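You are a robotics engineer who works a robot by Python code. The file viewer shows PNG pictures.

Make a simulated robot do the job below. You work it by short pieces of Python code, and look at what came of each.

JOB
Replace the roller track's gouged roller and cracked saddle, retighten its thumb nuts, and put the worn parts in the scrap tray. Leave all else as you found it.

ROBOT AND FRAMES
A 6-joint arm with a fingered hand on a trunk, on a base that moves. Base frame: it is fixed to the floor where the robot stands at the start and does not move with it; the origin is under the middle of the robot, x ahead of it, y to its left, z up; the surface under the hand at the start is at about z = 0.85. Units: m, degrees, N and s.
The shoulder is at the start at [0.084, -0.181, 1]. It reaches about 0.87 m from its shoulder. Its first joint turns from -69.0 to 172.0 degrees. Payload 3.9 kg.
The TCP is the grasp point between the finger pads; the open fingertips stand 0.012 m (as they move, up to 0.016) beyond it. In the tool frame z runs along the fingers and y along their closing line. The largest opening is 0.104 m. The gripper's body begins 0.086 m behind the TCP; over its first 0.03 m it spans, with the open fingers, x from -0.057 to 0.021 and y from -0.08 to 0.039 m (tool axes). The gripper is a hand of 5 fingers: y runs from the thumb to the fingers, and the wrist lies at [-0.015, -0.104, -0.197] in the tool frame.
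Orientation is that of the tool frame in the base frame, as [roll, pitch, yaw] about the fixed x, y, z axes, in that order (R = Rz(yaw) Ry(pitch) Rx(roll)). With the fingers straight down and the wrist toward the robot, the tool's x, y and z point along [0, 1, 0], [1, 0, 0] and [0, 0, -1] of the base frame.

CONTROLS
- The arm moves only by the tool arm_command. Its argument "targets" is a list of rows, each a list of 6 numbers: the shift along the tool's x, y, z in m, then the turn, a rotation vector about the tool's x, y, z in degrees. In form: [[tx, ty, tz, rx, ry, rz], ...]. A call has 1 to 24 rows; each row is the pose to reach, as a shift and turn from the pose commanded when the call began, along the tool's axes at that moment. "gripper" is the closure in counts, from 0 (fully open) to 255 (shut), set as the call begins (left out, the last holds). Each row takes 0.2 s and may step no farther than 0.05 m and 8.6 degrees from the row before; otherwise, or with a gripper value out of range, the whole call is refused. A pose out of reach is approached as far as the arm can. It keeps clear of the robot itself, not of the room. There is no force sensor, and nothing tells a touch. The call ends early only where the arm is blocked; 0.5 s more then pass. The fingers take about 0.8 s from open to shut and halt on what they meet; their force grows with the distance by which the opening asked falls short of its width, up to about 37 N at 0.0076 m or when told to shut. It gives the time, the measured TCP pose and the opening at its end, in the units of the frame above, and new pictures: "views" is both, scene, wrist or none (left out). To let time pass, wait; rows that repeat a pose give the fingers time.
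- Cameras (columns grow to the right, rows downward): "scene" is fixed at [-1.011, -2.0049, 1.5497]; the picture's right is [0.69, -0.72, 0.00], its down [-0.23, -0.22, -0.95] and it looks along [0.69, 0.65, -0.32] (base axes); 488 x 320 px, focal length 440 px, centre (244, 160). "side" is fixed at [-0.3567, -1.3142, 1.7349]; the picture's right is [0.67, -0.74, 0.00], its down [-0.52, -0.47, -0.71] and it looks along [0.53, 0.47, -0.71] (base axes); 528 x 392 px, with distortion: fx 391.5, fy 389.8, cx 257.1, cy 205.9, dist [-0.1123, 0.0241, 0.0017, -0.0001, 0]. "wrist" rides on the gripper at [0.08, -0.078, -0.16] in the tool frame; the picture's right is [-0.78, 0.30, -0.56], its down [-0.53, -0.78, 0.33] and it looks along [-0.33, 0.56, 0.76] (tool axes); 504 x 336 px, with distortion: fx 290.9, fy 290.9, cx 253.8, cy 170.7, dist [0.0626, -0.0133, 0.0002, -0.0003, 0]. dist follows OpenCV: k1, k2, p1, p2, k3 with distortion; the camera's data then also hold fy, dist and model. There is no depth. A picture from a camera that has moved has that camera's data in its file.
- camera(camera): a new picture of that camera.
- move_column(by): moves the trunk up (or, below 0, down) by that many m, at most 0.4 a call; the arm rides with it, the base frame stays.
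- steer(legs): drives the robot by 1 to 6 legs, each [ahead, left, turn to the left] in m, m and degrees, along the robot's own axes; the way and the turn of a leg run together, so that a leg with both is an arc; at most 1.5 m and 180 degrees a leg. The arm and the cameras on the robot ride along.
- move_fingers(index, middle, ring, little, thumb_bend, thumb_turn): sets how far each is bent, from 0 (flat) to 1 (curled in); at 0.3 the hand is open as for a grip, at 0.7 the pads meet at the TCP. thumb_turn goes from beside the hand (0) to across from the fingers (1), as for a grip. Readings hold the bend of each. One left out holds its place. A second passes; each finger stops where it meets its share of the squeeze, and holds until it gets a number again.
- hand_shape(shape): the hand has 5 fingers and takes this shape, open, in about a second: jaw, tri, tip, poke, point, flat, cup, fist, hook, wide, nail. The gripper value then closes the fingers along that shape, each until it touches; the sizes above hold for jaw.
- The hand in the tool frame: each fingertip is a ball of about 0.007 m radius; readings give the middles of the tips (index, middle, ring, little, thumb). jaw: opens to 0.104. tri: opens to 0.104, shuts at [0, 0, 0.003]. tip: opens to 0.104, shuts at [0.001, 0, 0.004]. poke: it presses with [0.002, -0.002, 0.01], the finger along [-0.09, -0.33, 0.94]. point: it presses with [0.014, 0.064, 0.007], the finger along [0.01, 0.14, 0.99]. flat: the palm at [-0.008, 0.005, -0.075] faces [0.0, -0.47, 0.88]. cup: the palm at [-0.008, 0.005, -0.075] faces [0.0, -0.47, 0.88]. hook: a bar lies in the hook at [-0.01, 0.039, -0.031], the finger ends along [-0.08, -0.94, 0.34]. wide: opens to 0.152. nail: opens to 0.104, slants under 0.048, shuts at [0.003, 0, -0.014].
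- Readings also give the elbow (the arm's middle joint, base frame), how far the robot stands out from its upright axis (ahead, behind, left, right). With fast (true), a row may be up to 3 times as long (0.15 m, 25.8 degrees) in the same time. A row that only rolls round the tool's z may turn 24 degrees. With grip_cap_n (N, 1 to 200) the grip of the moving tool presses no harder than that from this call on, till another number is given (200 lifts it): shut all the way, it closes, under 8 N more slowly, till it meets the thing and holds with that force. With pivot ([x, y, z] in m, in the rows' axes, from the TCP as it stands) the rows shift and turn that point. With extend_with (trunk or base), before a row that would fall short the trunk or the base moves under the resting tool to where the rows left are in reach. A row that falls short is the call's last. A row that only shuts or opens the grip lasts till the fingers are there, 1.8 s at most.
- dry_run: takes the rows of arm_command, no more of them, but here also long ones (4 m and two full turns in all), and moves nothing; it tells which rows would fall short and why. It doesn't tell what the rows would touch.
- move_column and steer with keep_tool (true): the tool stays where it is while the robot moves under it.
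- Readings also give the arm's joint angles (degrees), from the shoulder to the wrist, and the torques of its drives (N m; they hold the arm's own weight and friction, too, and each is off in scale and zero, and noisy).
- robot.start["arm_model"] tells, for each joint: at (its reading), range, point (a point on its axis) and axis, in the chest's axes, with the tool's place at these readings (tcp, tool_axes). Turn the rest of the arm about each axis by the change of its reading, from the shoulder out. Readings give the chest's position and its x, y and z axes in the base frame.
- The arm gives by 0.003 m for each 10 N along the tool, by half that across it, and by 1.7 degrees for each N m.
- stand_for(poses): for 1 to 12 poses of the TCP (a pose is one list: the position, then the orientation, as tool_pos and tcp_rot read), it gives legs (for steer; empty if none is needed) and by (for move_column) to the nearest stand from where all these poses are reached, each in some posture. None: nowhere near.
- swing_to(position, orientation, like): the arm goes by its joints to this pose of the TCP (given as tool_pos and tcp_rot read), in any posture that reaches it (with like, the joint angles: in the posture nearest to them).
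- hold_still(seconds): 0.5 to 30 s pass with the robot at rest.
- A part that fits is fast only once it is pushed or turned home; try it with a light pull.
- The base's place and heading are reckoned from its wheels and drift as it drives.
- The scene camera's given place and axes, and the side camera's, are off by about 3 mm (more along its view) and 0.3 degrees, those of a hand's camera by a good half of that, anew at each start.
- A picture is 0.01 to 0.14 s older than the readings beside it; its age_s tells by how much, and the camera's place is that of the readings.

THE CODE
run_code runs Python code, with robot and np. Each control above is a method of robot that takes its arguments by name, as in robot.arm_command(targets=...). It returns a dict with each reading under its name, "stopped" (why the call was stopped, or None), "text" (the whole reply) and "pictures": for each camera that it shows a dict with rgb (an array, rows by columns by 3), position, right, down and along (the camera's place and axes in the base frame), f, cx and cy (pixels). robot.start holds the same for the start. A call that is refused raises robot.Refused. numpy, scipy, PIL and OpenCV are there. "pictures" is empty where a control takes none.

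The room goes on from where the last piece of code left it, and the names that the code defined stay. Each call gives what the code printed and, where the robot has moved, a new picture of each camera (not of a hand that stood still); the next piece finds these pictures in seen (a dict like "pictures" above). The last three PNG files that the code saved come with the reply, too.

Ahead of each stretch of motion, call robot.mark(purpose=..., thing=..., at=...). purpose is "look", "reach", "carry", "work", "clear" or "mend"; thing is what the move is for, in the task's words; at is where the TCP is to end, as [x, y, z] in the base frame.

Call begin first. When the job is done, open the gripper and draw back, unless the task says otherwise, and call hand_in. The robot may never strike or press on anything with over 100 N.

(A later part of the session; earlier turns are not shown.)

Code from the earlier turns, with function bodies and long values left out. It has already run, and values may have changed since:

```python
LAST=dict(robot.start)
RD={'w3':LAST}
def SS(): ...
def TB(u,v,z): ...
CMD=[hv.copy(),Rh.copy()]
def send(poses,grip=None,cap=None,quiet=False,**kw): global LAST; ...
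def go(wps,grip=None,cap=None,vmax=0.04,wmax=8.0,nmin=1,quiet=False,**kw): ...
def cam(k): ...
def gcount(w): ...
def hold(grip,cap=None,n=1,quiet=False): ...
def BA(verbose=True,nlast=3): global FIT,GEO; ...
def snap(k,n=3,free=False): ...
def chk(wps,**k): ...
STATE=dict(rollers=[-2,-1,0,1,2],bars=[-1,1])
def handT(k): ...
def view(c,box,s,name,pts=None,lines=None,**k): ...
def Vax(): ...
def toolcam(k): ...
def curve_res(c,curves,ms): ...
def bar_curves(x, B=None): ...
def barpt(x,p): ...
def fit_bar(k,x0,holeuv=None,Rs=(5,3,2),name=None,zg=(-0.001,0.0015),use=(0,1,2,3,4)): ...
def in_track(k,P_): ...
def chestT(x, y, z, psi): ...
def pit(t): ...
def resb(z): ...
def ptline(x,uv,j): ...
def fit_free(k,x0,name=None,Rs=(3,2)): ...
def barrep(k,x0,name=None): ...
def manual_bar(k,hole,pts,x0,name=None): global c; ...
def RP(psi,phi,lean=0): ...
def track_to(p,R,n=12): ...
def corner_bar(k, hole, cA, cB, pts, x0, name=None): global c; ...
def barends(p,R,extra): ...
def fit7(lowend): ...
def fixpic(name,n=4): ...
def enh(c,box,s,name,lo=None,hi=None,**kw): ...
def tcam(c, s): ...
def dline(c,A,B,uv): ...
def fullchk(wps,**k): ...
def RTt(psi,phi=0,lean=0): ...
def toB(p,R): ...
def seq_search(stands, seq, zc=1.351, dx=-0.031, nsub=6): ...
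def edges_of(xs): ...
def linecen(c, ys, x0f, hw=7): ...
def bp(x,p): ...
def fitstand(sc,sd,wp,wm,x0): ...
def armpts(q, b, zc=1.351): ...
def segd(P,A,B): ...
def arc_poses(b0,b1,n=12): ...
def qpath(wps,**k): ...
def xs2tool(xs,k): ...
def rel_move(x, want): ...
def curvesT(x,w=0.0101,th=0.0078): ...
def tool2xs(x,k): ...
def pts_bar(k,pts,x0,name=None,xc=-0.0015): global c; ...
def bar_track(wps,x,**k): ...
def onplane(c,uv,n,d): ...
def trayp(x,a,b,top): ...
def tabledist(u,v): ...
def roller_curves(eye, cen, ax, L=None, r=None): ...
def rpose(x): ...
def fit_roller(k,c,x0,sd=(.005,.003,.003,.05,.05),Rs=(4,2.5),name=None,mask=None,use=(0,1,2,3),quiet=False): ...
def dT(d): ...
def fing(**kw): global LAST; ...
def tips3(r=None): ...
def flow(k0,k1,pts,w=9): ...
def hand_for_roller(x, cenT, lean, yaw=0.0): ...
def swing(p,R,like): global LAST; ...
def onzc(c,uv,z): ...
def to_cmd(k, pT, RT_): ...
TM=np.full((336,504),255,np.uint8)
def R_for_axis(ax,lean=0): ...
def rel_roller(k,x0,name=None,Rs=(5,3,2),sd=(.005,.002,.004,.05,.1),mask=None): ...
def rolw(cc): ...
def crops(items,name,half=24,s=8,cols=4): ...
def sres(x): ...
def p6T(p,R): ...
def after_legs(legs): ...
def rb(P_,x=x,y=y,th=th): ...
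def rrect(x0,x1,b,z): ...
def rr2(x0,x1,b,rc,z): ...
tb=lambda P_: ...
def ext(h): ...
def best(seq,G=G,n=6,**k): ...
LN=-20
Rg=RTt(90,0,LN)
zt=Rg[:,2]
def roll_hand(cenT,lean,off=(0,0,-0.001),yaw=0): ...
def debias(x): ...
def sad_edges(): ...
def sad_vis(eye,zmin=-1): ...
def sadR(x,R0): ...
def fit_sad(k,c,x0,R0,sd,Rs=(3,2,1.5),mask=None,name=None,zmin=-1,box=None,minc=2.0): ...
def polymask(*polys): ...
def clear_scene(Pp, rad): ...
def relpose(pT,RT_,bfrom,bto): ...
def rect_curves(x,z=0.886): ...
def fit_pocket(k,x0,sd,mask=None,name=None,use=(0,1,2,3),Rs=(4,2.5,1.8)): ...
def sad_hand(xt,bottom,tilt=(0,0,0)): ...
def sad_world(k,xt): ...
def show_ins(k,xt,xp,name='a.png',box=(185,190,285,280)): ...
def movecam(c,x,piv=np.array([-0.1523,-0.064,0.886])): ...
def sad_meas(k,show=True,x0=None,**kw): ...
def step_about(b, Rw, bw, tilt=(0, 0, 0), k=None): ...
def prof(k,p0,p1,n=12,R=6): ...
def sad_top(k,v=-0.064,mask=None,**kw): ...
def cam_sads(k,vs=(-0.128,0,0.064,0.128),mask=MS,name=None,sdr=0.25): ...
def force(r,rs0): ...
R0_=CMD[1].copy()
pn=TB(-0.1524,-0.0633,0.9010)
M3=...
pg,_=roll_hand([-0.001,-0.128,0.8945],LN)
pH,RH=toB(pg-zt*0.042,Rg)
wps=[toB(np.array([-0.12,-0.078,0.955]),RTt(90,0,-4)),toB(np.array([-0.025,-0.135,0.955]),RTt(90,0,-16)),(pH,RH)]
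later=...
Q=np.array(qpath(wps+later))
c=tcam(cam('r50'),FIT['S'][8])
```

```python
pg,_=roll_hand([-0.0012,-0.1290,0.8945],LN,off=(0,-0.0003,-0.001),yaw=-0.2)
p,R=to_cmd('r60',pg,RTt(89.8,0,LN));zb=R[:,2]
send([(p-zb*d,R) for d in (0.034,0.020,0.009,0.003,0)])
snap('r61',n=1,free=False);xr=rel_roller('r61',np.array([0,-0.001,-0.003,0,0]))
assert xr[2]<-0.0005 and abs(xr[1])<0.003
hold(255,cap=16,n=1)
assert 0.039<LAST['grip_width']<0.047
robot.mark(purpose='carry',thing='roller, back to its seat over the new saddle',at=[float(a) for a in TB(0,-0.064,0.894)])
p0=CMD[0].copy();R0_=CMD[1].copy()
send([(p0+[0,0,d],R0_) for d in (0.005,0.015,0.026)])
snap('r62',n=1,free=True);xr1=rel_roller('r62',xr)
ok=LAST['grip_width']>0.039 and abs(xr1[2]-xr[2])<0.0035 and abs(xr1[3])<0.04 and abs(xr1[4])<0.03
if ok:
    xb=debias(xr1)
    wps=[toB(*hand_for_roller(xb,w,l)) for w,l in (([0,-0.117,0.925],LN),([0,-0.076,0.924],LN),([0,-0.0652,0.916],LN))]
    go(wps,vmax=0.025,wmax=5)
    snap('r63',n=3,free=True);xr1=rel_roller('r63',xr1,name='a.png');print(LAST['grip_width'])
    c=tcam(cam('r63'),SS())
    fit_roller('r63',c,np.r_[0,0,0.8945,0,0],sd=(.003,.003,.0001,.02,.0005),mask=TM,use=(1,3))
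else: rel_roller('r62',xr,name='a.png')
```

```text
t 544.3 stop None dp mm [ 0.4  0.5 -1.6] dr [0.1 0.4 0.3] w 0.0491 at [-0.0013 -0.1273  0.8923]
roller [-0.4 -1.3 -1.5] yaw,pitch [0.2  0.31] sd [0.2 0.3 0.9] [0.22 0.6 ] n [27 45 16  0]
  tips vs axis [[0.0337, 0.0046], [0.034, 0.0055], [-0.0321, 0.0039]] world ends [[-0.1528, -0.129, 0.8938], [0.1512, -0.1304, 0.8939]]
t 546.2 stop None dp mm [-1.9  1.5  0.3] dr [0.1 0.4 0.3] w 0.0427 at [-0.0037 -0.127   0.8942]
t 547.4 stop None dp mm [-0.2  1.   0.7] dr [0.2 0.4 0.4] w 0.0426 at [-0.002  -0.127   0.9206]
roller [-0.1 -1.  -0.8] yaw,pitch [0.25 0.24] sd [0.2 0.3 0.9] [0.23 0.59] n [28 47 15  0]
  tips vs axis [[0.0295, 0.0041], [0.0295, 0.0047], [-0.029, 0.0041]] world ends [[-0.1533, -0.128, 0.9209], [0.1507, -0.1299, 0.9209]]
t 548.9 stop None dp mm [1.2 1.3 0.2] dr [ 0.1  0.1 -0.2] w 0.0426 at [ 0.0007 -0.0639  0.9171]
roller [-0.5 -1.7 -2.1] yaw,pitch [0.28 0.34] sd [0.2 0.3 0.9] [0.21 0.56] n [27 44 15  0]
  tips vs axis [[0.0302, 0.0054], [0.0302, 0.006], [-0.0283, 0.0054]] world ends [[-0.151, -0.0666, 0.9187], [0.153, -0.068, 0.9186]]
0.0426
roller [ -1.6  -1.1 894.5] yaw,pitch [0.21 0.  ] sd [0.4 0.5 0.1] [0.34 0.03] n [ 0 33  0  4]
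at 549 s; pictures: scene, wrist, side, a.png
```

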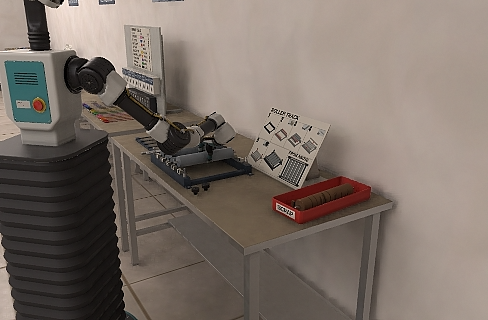

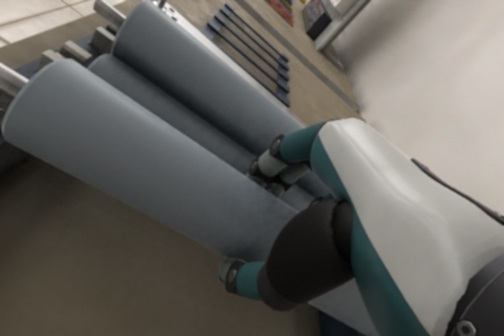

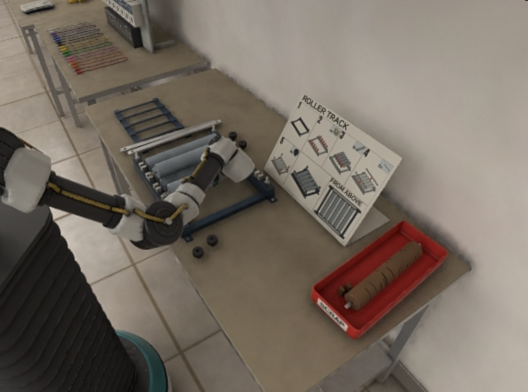

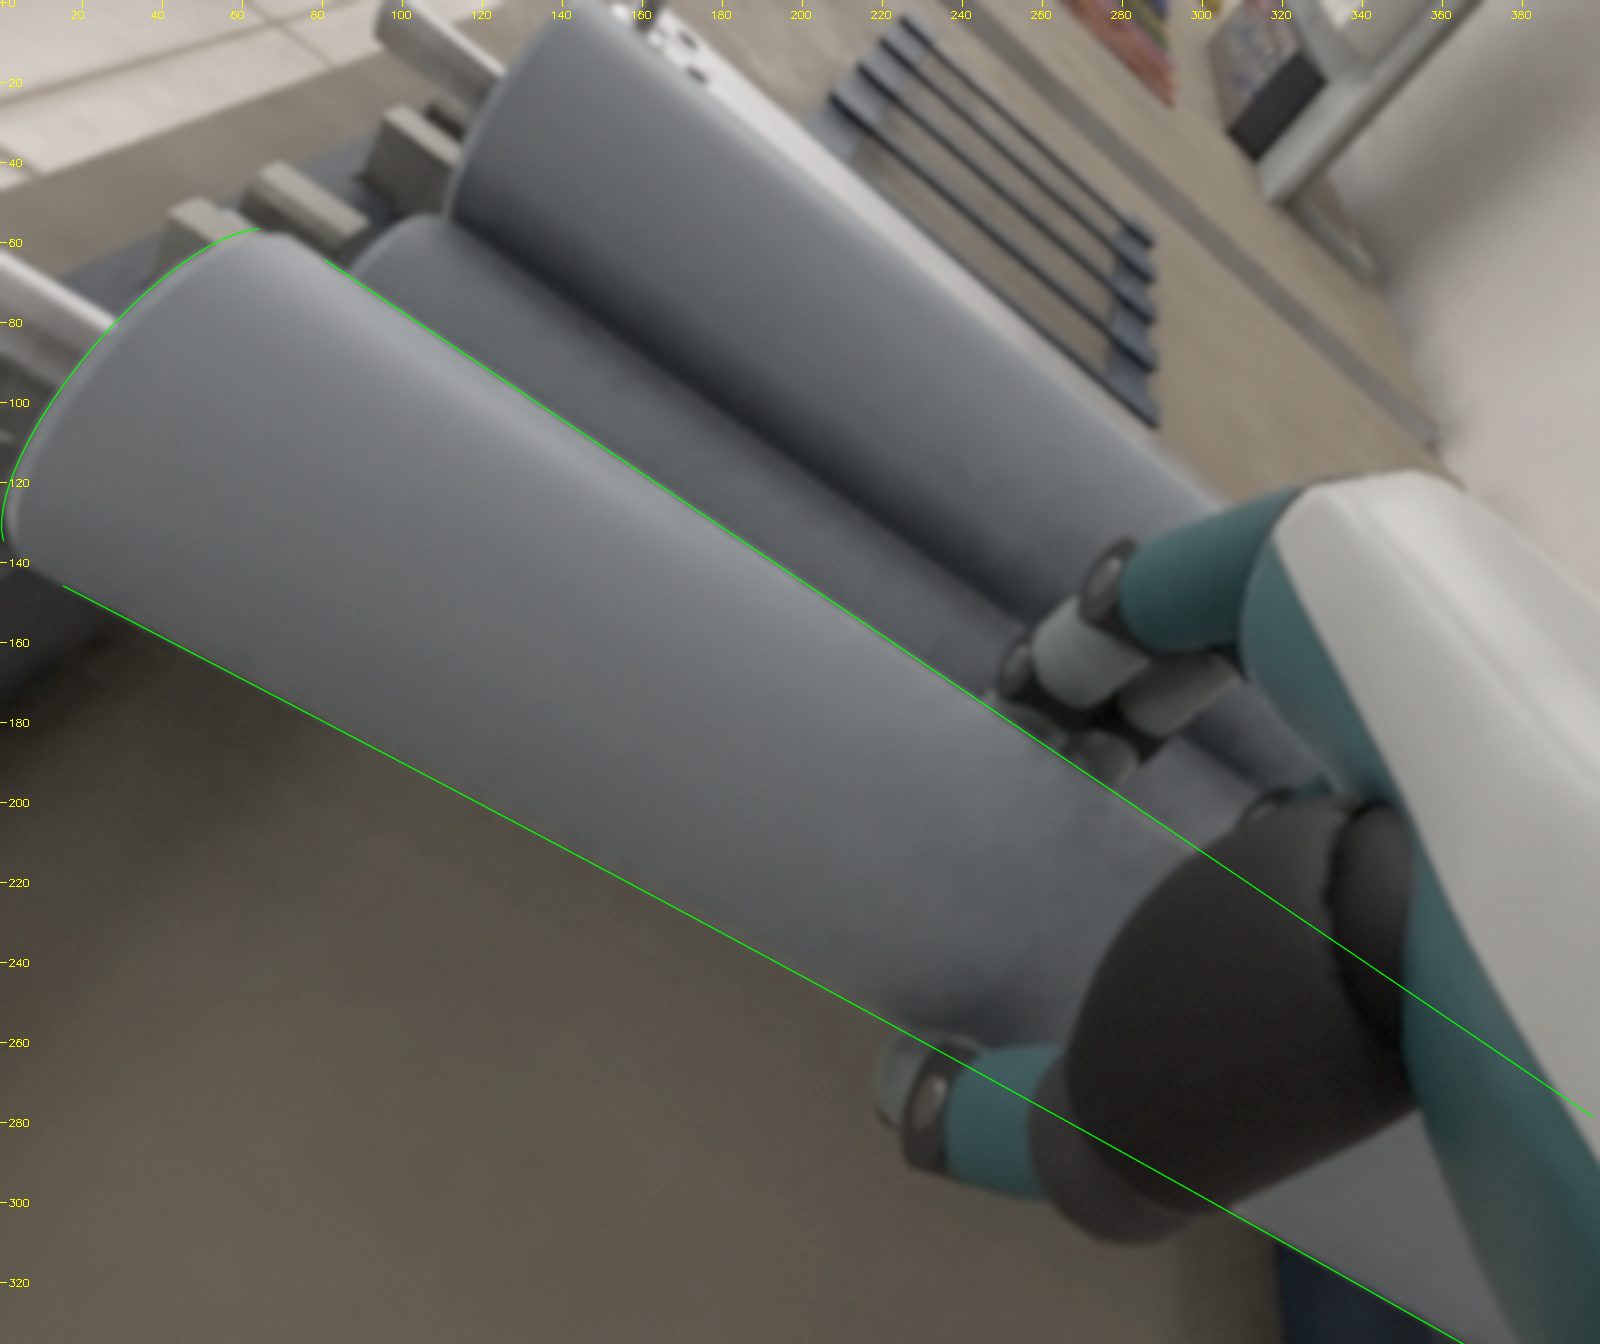

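```python
p0=CMD[0].copy();R0_=CMD[1].copy();p1=p0+dT([-0.0015,0.0009,0])
send([(p1+[0,0,-d],R0_) for d in (0.004,0.011,0.017,0.0215,0.0235)])
snap('r64',n=2,free=False);xr2=rel_roller('r64',xr1,name='a.png');print(force(LAST,[RD['r63']])[0])
sd_=fixpic('side');cd=tcam(sd_,FIT['S'][0]);enh(cd,(140,120,290,250),8,'b.png',lines=roller_curves(cd['position'],np.array([0,-0.064,0.8945]),np.array([1.,0,0])))
```

```text
t 550.6 stop None dp mm [0.6 0.5 1.2] dr [ 0.4  0.2 -0.2] w 0.0424 at [-0.0012 -0.0639  0.8946]
roller [-0.7 -1.9 -3. ] yaw,pitch [0.22 0.52] sd [0.2 0.3 0.9] [0.21 0.57] n [27 45 17  0]
  tips vs axis [[0.0305, 0.0062], [0.0304, 0.0069], [-0.0281, 0.0063]] world ends [[-0.1526, -0.0664, 0.8968], [0.1514, -0.0681, 0.897]]
[0.9 1.4 0.6]
at 551 s; pictures: scene, wrist, side, a.png, b.png
```

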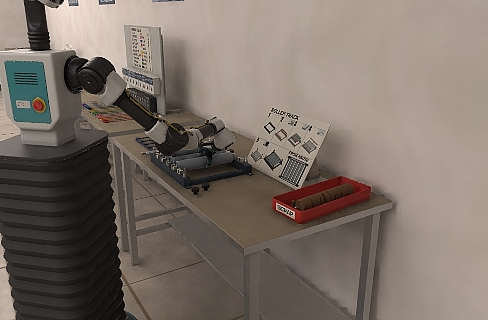

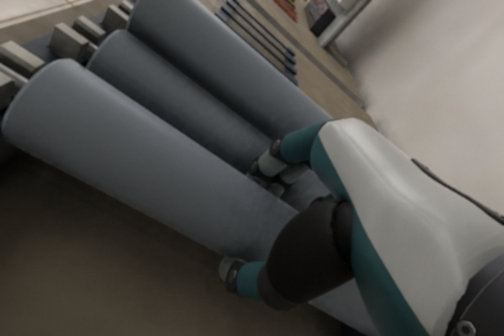

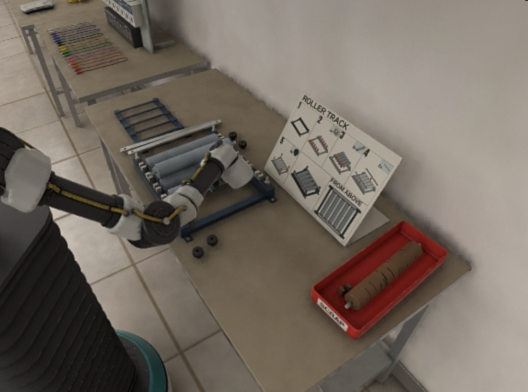

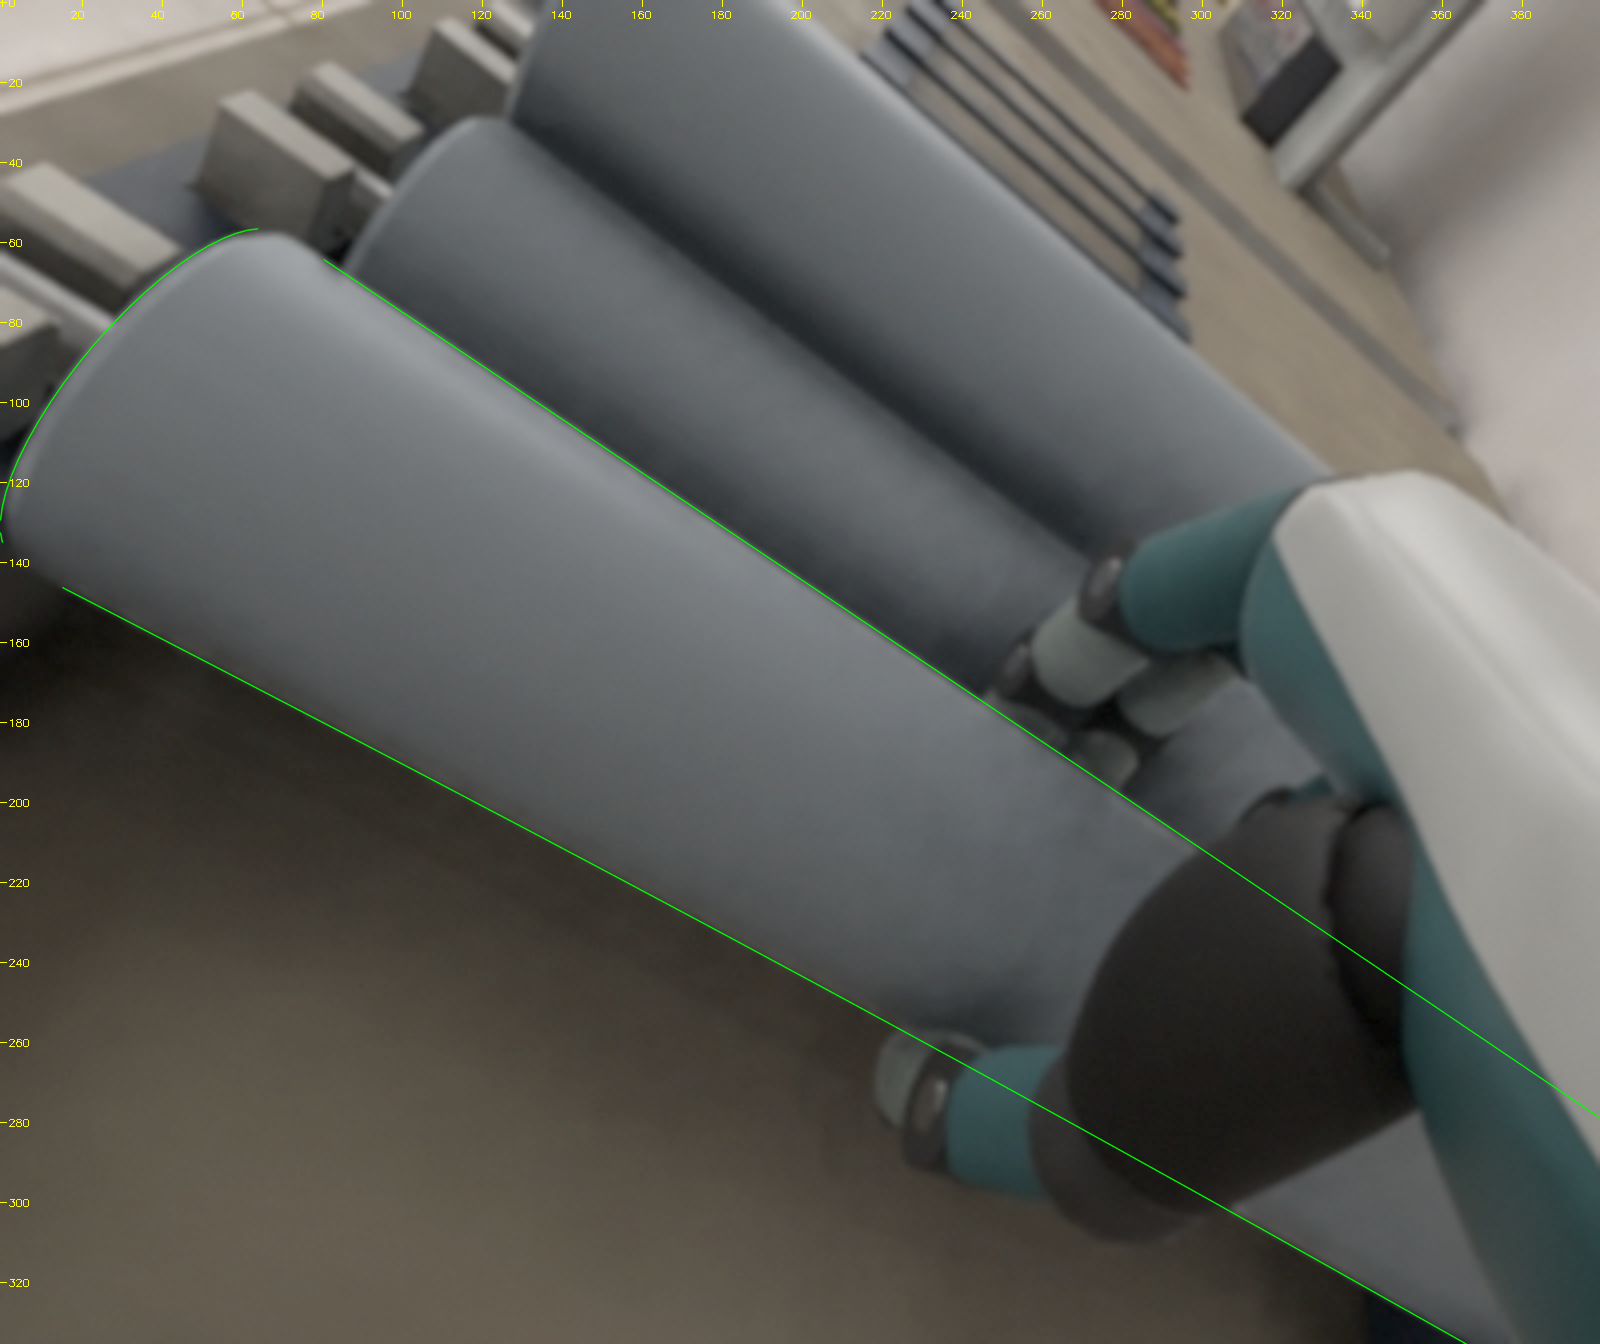

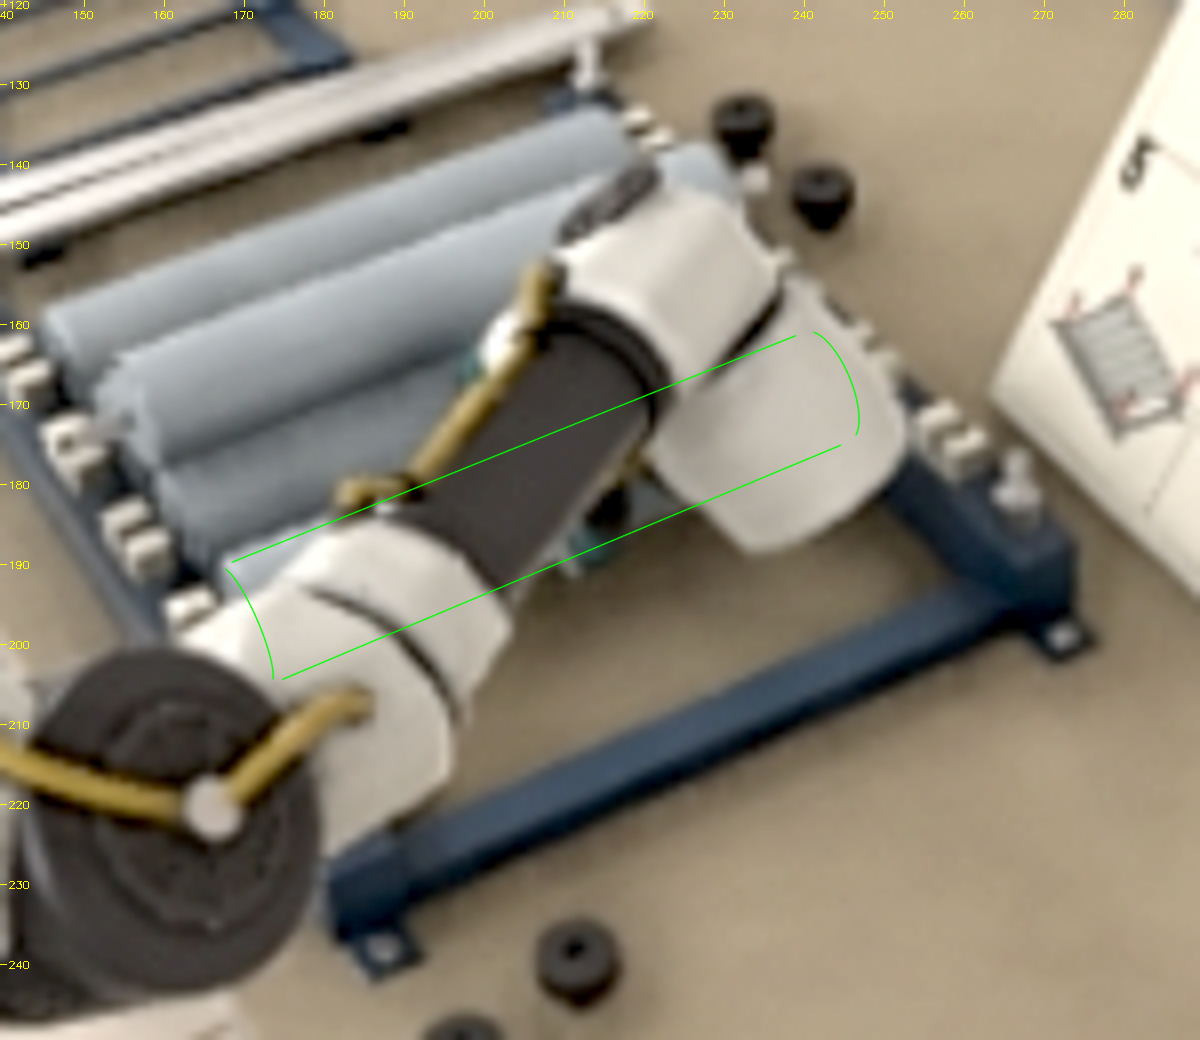

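```python
STATE['rollers']=[-1,0,1,2]
p0=CMD[0].copy()+[0,0,-0.0007];R0_=CMD[1].copy();zb=R0_[:,2]
robot.mark(purpose='clear',thing='roller over the new saddle',at=[float(a) for a in p0-zb*0.04])
send([(p0,R0_),(p0,R0_),(p0-zb*0.012,R0_),(p0-zb*0.035,R0_)],grip=gcount(0.0505))
pg,Rv=roll_hand([-0.001,0.032,0.9329],0)
robot.mark(purpose='reach',thing='end roller lying on the other rollers',at=[float(a) for a in TB(*pg)])
wps=[toB(np.array([0,-0.075,0.972]),RTt(90,0,-14)),toB(np.array([0,-0.04,0.99]),RTt(90,0,-8)),toB(np.array([-0.001,0.02,0.985]),RTt(90,0,-1)),toB(pg+[0,0,0.042],Rv)]
go(wps,vmax=0.03,wmax=6)
snap('r65',n=3,free=True);c=tcam(cam('r65'),SS())
fit_roller('r65',c,np.r_[0,0.128,0.8945,0,0],sd=(.003,.003,.0001,.02,.0005),mask=TM,use=(1,3))
x5=fit_roller('r65',c,np.r_[0,0.032,0.9329,0,0],sd=(.004,.003,.0003,.02,.0005),mask=TM,name='a.png')
print(handT('r65')[0],LAST['fingertips'])
sd_=fixpic('side');cd=tcam(sd_,FIT['S'][0]);enh(cd,(140,120,290,250),8,'b.png',lines=roller_curves(cd['position'],np.array([0,-0.064,0.8945]),np.array([1.,0,0])))
```

```text
t 553.1 stop None dp mm [-0.  -0.5  2.1] dr [0.2 0.1 0.2] w 0.0504 at [-0.0013 -0.0771  0.9277]
t 554.9 stop None dp mm [ 1.  -0.8  1.3] dr [ 0.2  0.3 -0.1] w 0.0502 at [0.0002 0.0315 0.9752]
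roller [ -0.7 126.3 894.5] yaw,pitch [0.07 0.  ] sd [0.2 0.3 0.1] [0.25 0.03] n [ 0 37  0 23]
roller [ -0.   29.7 932.5] yaw,pitch [-0.03  0.  ] sd [0.1 0.1 0.2] [0.07 0.03] n [43 45  2 19]
[-0.0002  0.0315  0.9746] [[0.0082, 0.0318, 0.0034], [-0.0093, 0.0322, 0.0036], [-0.0248, -0.0069, -0.0551], [-0.0374, -0.0081, -0.0622], [-0.0003, -0.033, 0.0034]]
at 555 s; pictures: scene, wrist, side, a.png, b.png
```

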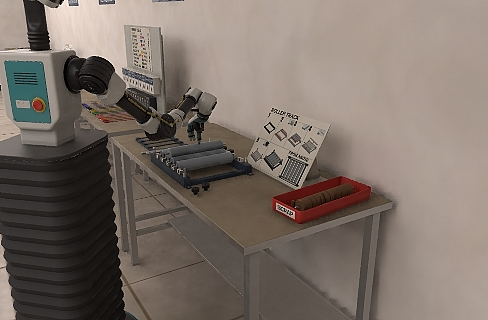

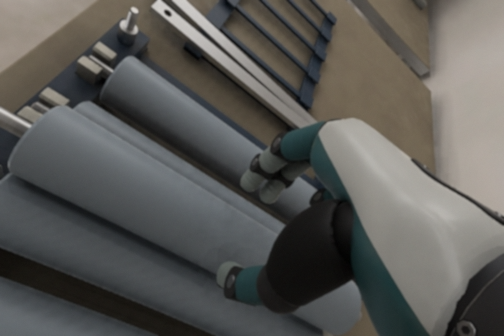

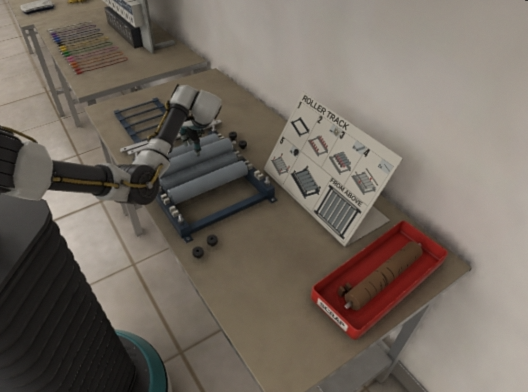

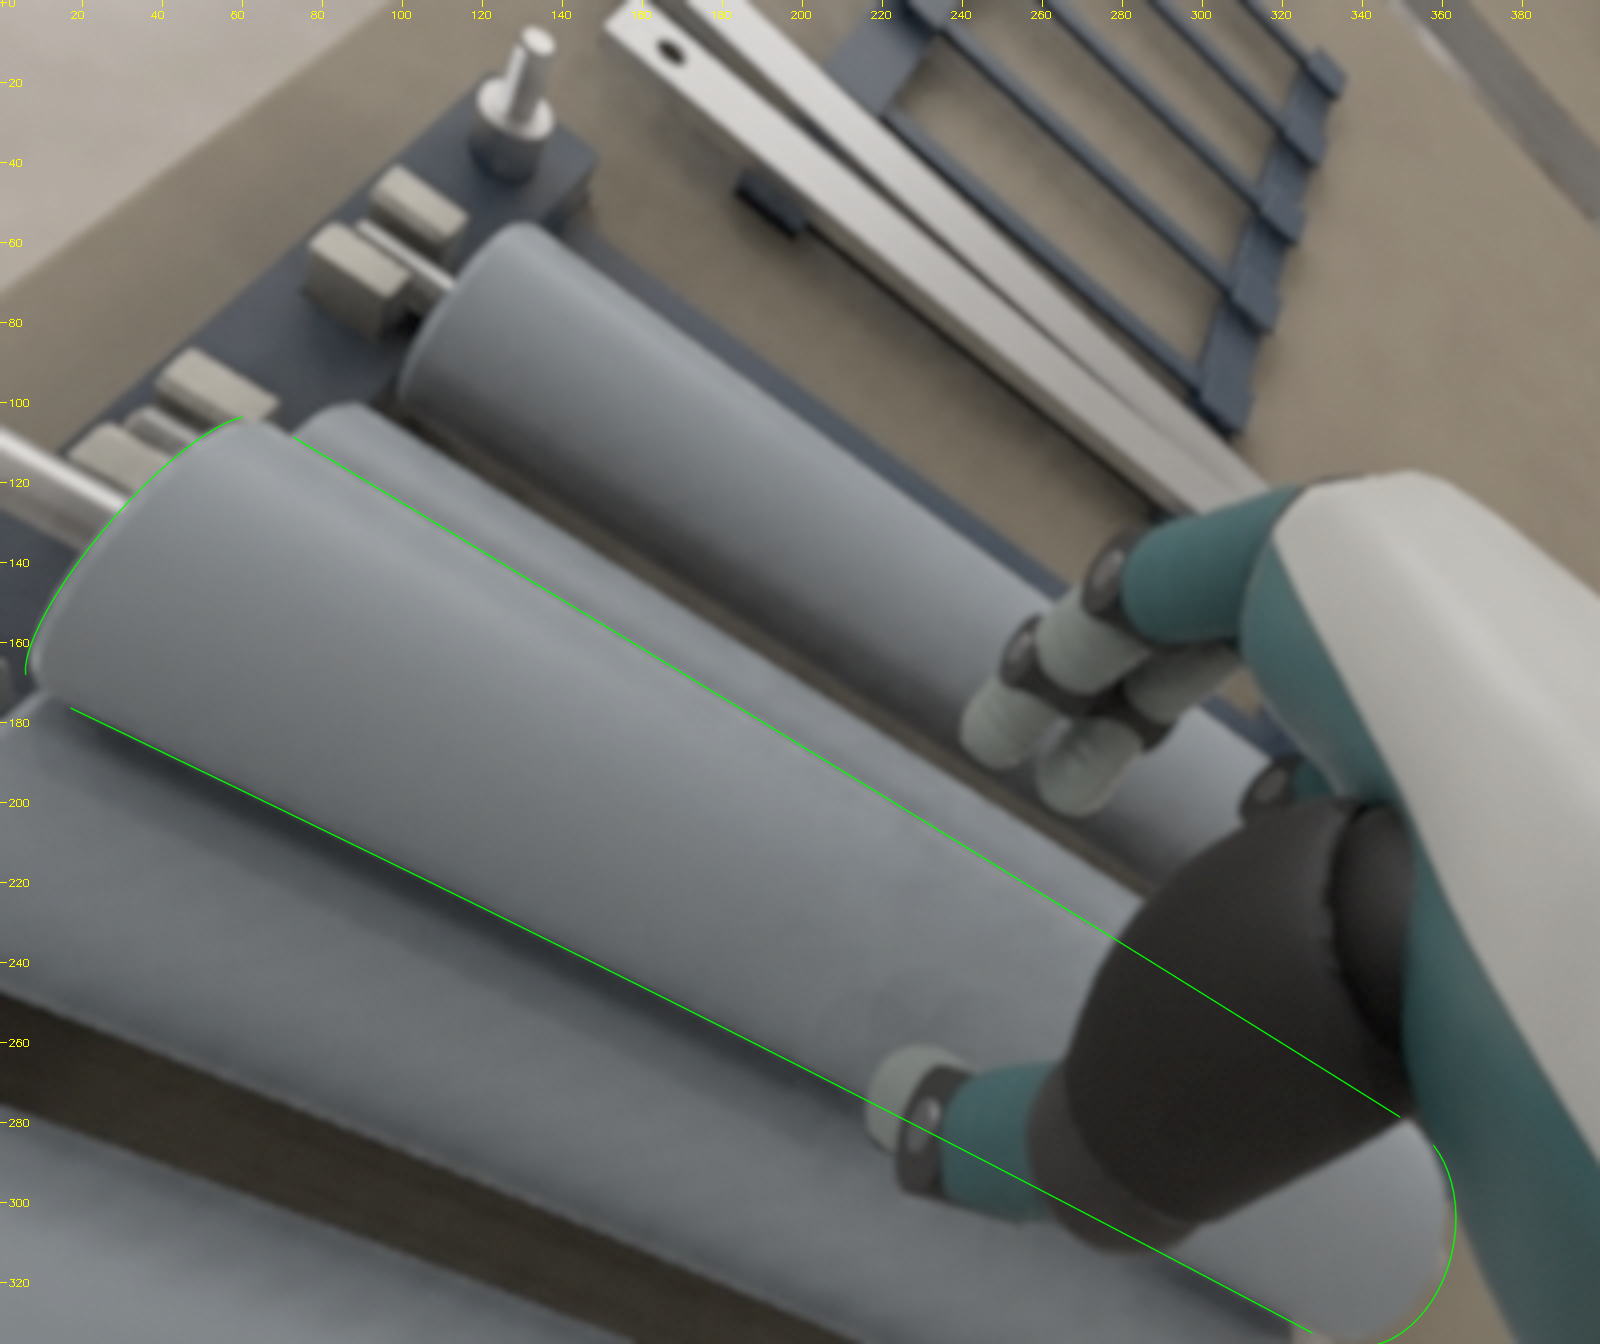

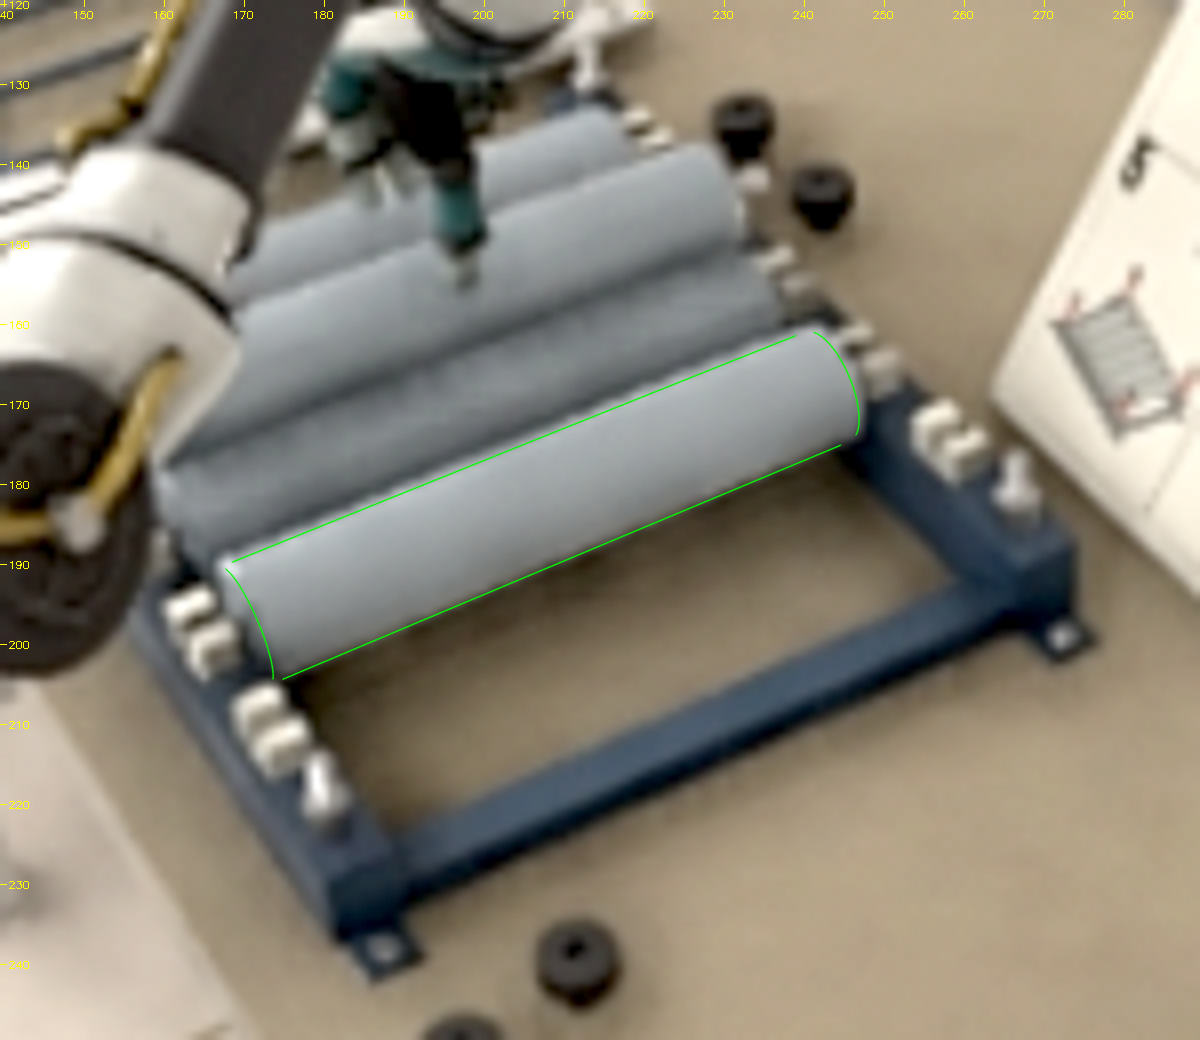

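```python
pg,Rv=roll_hand([-0.0002,0.0300,0.9333],0,off=(0,-0.0003,-0.001))
p,R=to_cmd('r65',pg,Rv);zb=R[:,2]
send([(p-zb*d,R) for d in (0.034,0.020,0.009,0.003,0)])
snap('r66',n=1,free=False);xr=rel_roller('r66',np.array([0,-0.001,-0.002,0,0]))
assert xr[2]<0.0002 and abs(xr[1])<0.003
hold(255,cap=16,n=1)
assert 0.039<LAST['grip_width']<0.047
robot.mark(purpose='carry',thing='end roller, back to its seat',at=[float(a) for a in TB(0,-0.128,0.894)])
p0=CMD[0].copy();R0_=CMD[1].copy()
send([(p0+[0,0,d],R0_) for d in (0.004,0.012,0.022)])
snap('r67',n=1,free=True);xr1=rel_roller('r67',xr)
ok=LAST['grip_width']>0.039 and abs(xr1[2]-xr[2])<0.0035 and abs(xr1[3])<0.04 and abs(xr1[4])<0.03
if ok:
    STATE['rack']=[]
    xb=debias(xr1)
    wps=[toB(*hand_for_roller(xb,w,l,yaw=-0.2)) for w,l in (([0,0.0,0.962],-3),([0,-0.09,0.96],-13),([-0.001,-0.124,0.942],-18),([-0.0015,-0.129,0.916],LN))]
    go(wps,vmax=0.03,wmax=5)
    snap('r68',n=3,free=True);xr1=rel_roller('r68',xr1,name='a.png');print(LAST['grip_width'])
    c=tcam(cam('r68'),SS())
    fit_roller('r68',c,np.r_[0,-0.064,0.8945,0,0],sd=(.003,.003,.0001,.02,.0005),mask=TM,use=(1,3))
else: rel_roller('r67',xr,name='a.png')
```

```text
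t 556.2 stop None dp mm [0.1 0.1 2.4] dr [0.1 0.4 0. ] w 0.0502 at [-0.001   0.0309  0.934 ]
roller [ 2.7 -0.4  1.7] yaw,pitch [ 0.01 -0.06] sd [0.2 0.3 0.9] [0.23 0.64] n [25 49  5  0]
  tips vs axis [[0.0322, 0.0017], [0.0327, 0.0019], [-0.0326, 0.0017]] world ends [[-0.1548, 0.0303, 0.9318], [0.1492, 0.0306, 0.931]]
Traceback (most recent call last):
  File "code279", line 5, in <module>
    assert xr[2]<0.0002 and abs(xr[1])<0.003
           ^^^^^^^^^^^^^^^^^^^^^^^^^^^^^^^^^
AssertionError
at 556 s; pictures: scene, wrist, side
```

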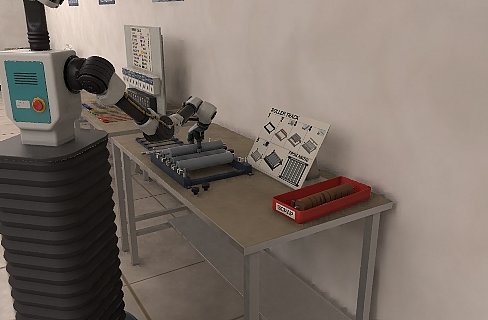

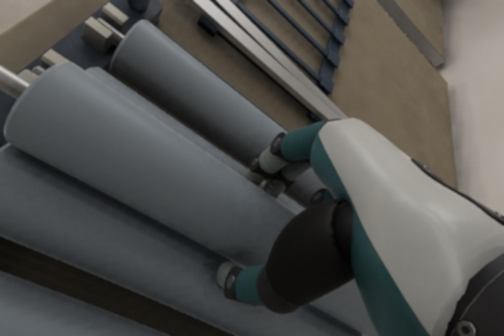

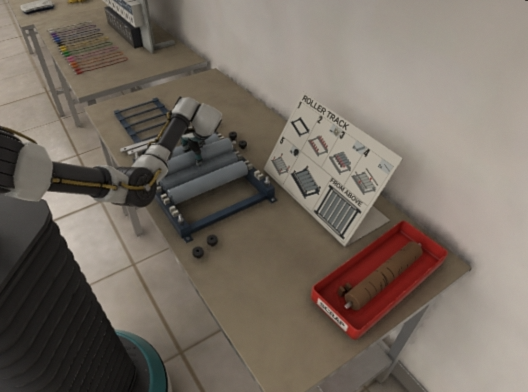

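```python
print(force(LAST,[RD['r65']])[0])
p0=CMD[0].copy();R0_=CMD[1].copy()
send([(p0+[0,0,-0.0028],R0_)]*2)
snap('r66',n=2,free=False);xr=rel_roller('r66',np.array([0,-0.001,-0.002,0,0]),name='a.png');print(force(LAST,[RD['r65']])[0],LAST['fingertips'])
assert xr[2]<0.0002 and abs(xr[1])<0.003
hold(255,cap=16,n=1)
assert 0.039<LAST['grip_width']<0.047
robot.mark(purpose='carry',thing='end roller, back to its seat',at=[float(a) for a in TB(0,-0.128,0.894)])
p0=CMD[0].copy();R0_=CMD[1].copy()
send([(p0+[0,0,d],R0_) for d in (0.004,0.012,0.022)])
snap('r67',n=1,free=True);xr1=rel_roller('r67',xr)
ok=LAST['grip_width']>0.039 and abs(xr1[2]-xr[2])<0.0035 and abs(xr1[3])<0.04 and abs(xr1[4])<0.03
if ok:
    STATE['rack']=[]
    xb=debias(xr1)
    wps=[toB(*hand_for_roller(xb,w,l,yaw=-0.2)) for w,l in (([0,0.0,0.962],-3),([0,-0.09,0.96],-13),([-0.001,-0.124,0.942],-18),([-0.0015,-0.129,0.916],LN))]
    go(wps,vmax=0.03,wmax=5)
    snap('r68',n=3,free=True);xr1=rel_roller('r68',xr1,name='a.png');print(LAST['grip_width'])
    c=tcam(cam('r68'),SS())
    fit_roller('r68',c,np.r_[0,-0.064,0.8945,0,0],sd=(.003,.003,.0001,.02,.0005),mask=TM,use=(1,3))
else: rel_roller('r67',xr,name='a.png')
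```

```text
[-0.1  0.   0.3]
t 556.8 stop None dp mm [1.7 0.3 4. ] dr [0.2 0.  0. ] w 0.0503 at [0.0005 0.0316 0.9328]
roller [-0.  -0.5  0.3] yaw,pitch [ 0.04 -0.16] sd [0.2 0.3 0.9] [0.24 0.67] n [23 48 15  0]
  tips vs axis [[0.0323, 0.0032], [0.0327, 0.0033], [-0.0325, 0.0031]] world ends [[-0.1513, 0.0303, 0.9323], [0.1527, 0.0303, 0.9323]]
[-0.4  0.   4.5] [[0.0082, 0.0318, 0.0034], [-0.0093, 0.0322, 0.0036], [-0.0248, -0.0069, -0.0551], [-0.0374, -0.0081, -0.0622], [-0.0003, -0.033, 0.0034]]
Traceback (most recent call last):
  File "code280", line 5, in <module>
    assert xr[2]<0.0002 and abs(xr[1])<0.003
           ^^^^^^^^^^^^^^^^^^^^^^^^^^^^^^^^^
AssertionError
at 557 s; pictures: scene, wrist, side, a.png
```

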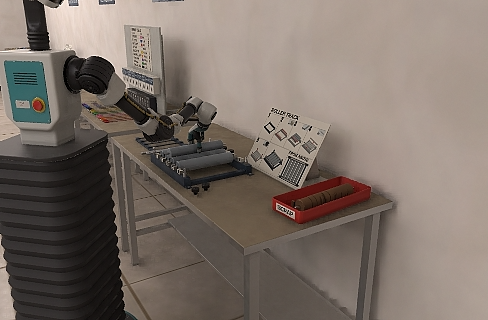

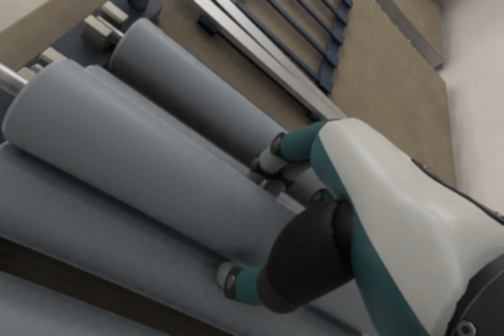

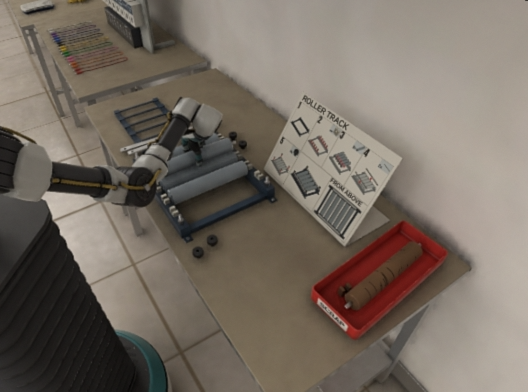

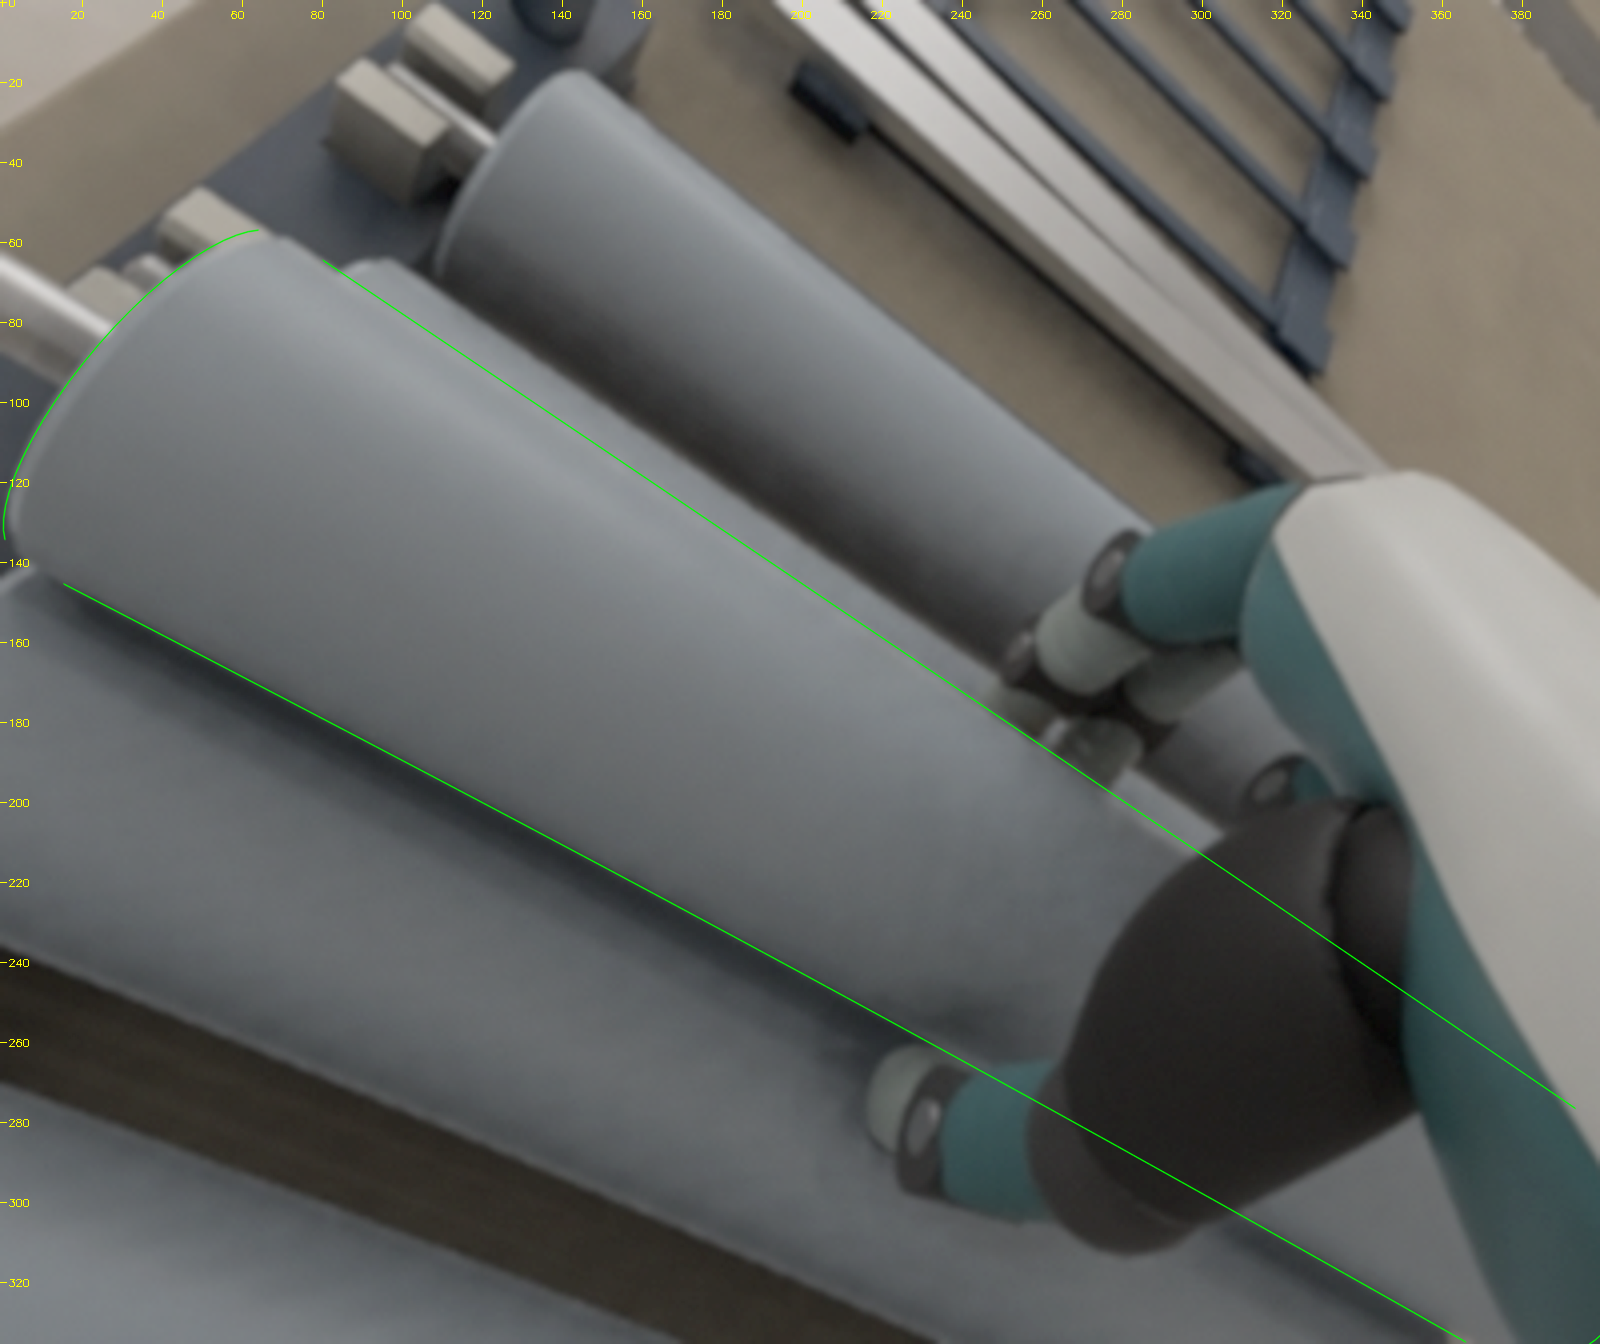

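```python
send([(CMD[0]+[0,0,0.0008],CMD[1])],grip=255,cap=16)
assert 0.039<LAST['grip_width']<0.047
robot.mark(purpose='carry',thing='end roller, back to its seat',at=[float(a) for a in TB(0,-0.128,0.894)])
p0=CMD[0].copy();R0_=CMD[1].copy()
send([(p0+[0,0,d],R0_) for d in (0.005,0.013,0.022)])
snap('r67',n=1,free=True);xr1=rel_roller('r67',xr)
ok=LAST['grip_width']>0.039 and xr1[2]<0.0015 and abs(xr1[3])<0.04 and abs(xr1[4])<0.03
if ok:
    STATE['rack']=[]
    xb=np.array([xr1[0],-0.0004,-0.0003,xr1[3],xr1[4]])
    wps=[toB(*hand_for_roller(xb,w,l,yaw=-0.2)) for w,l in (([0,0.0,0.962],-3),([0,-0.09,0.96],-13),([-0.001,-0.124,0.942],-18),([-0.0015,-0.129,0.916],LN))]
    go(wps,vmax=0.03,wmax=5)
    snap('r68',n=3,free=True);xr1=rel_roller('r68',xr1,name='a.png');print(LAST['grip_width'])
    c=tcam(cam('r68'),SS())
    fit_roller('r68',c,np.r_[0,-0.064,0.8945,0,0],sd=(.003,.003,.0001,.02,.0005),mask=TM,use=(1,3))
else: rel_roller('r67',xr,name='a.png')
```

```text
t 558.0 stop None dp mm [1.7 0.8 3.1] dr [ 0.1  0.3 -0.1] w 0.0444 at [0.0004 0.0321 0.9327]
t 559.2 stop None dp mm [-0.3  0.4  1.8] dr [0.1 0.3 0. ] w 0.0442 at [-0.0015  0.0311  0.9534]
roller [-0.2 -1.5 -0.8] yaw,pitch [0.07 0.33] sd [0.2 0.3 0.9] [0.22 0.58] n [28 44 16  0]
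  tips vs axis [[0.03, 0.0052], [0.0306, 0.004], [-0.0286, 0.0038]] world ends [[-0.1524, 0.0295, 0.9523], [0.1516, 0.029, 0.9545]]
t 561.2 stop None dp mm [ 1.8 -1.  -1.2] dr [0.1 0.3 0.2] w 0.0433 at [ 0.0004 -0.129   0.9147]
roller [ 0.1 -1.5  0.2] yaw,pitch [0.15 0.07] sd [0.2 0.3 0.9] [0.2  0.56] n [28 44 15  0]
  tips vs axis [[0.0303, 0.0035], [0.0306, 0.003], [-0.0286, 0.0028]] world ends [[-0.1522, -0.1299, 0.9159], [0.1518, -0.1305, 0.9135]]
0.0433
roller [ -1.1 -65.6 894.5] yaw,pitch [0.24 0.  ] sd [0.4 0.5 0.1] [0.34 0.03] n [ 0 33  0  3]
at 561 s; pictures: scene, wrist, side, a.png
```

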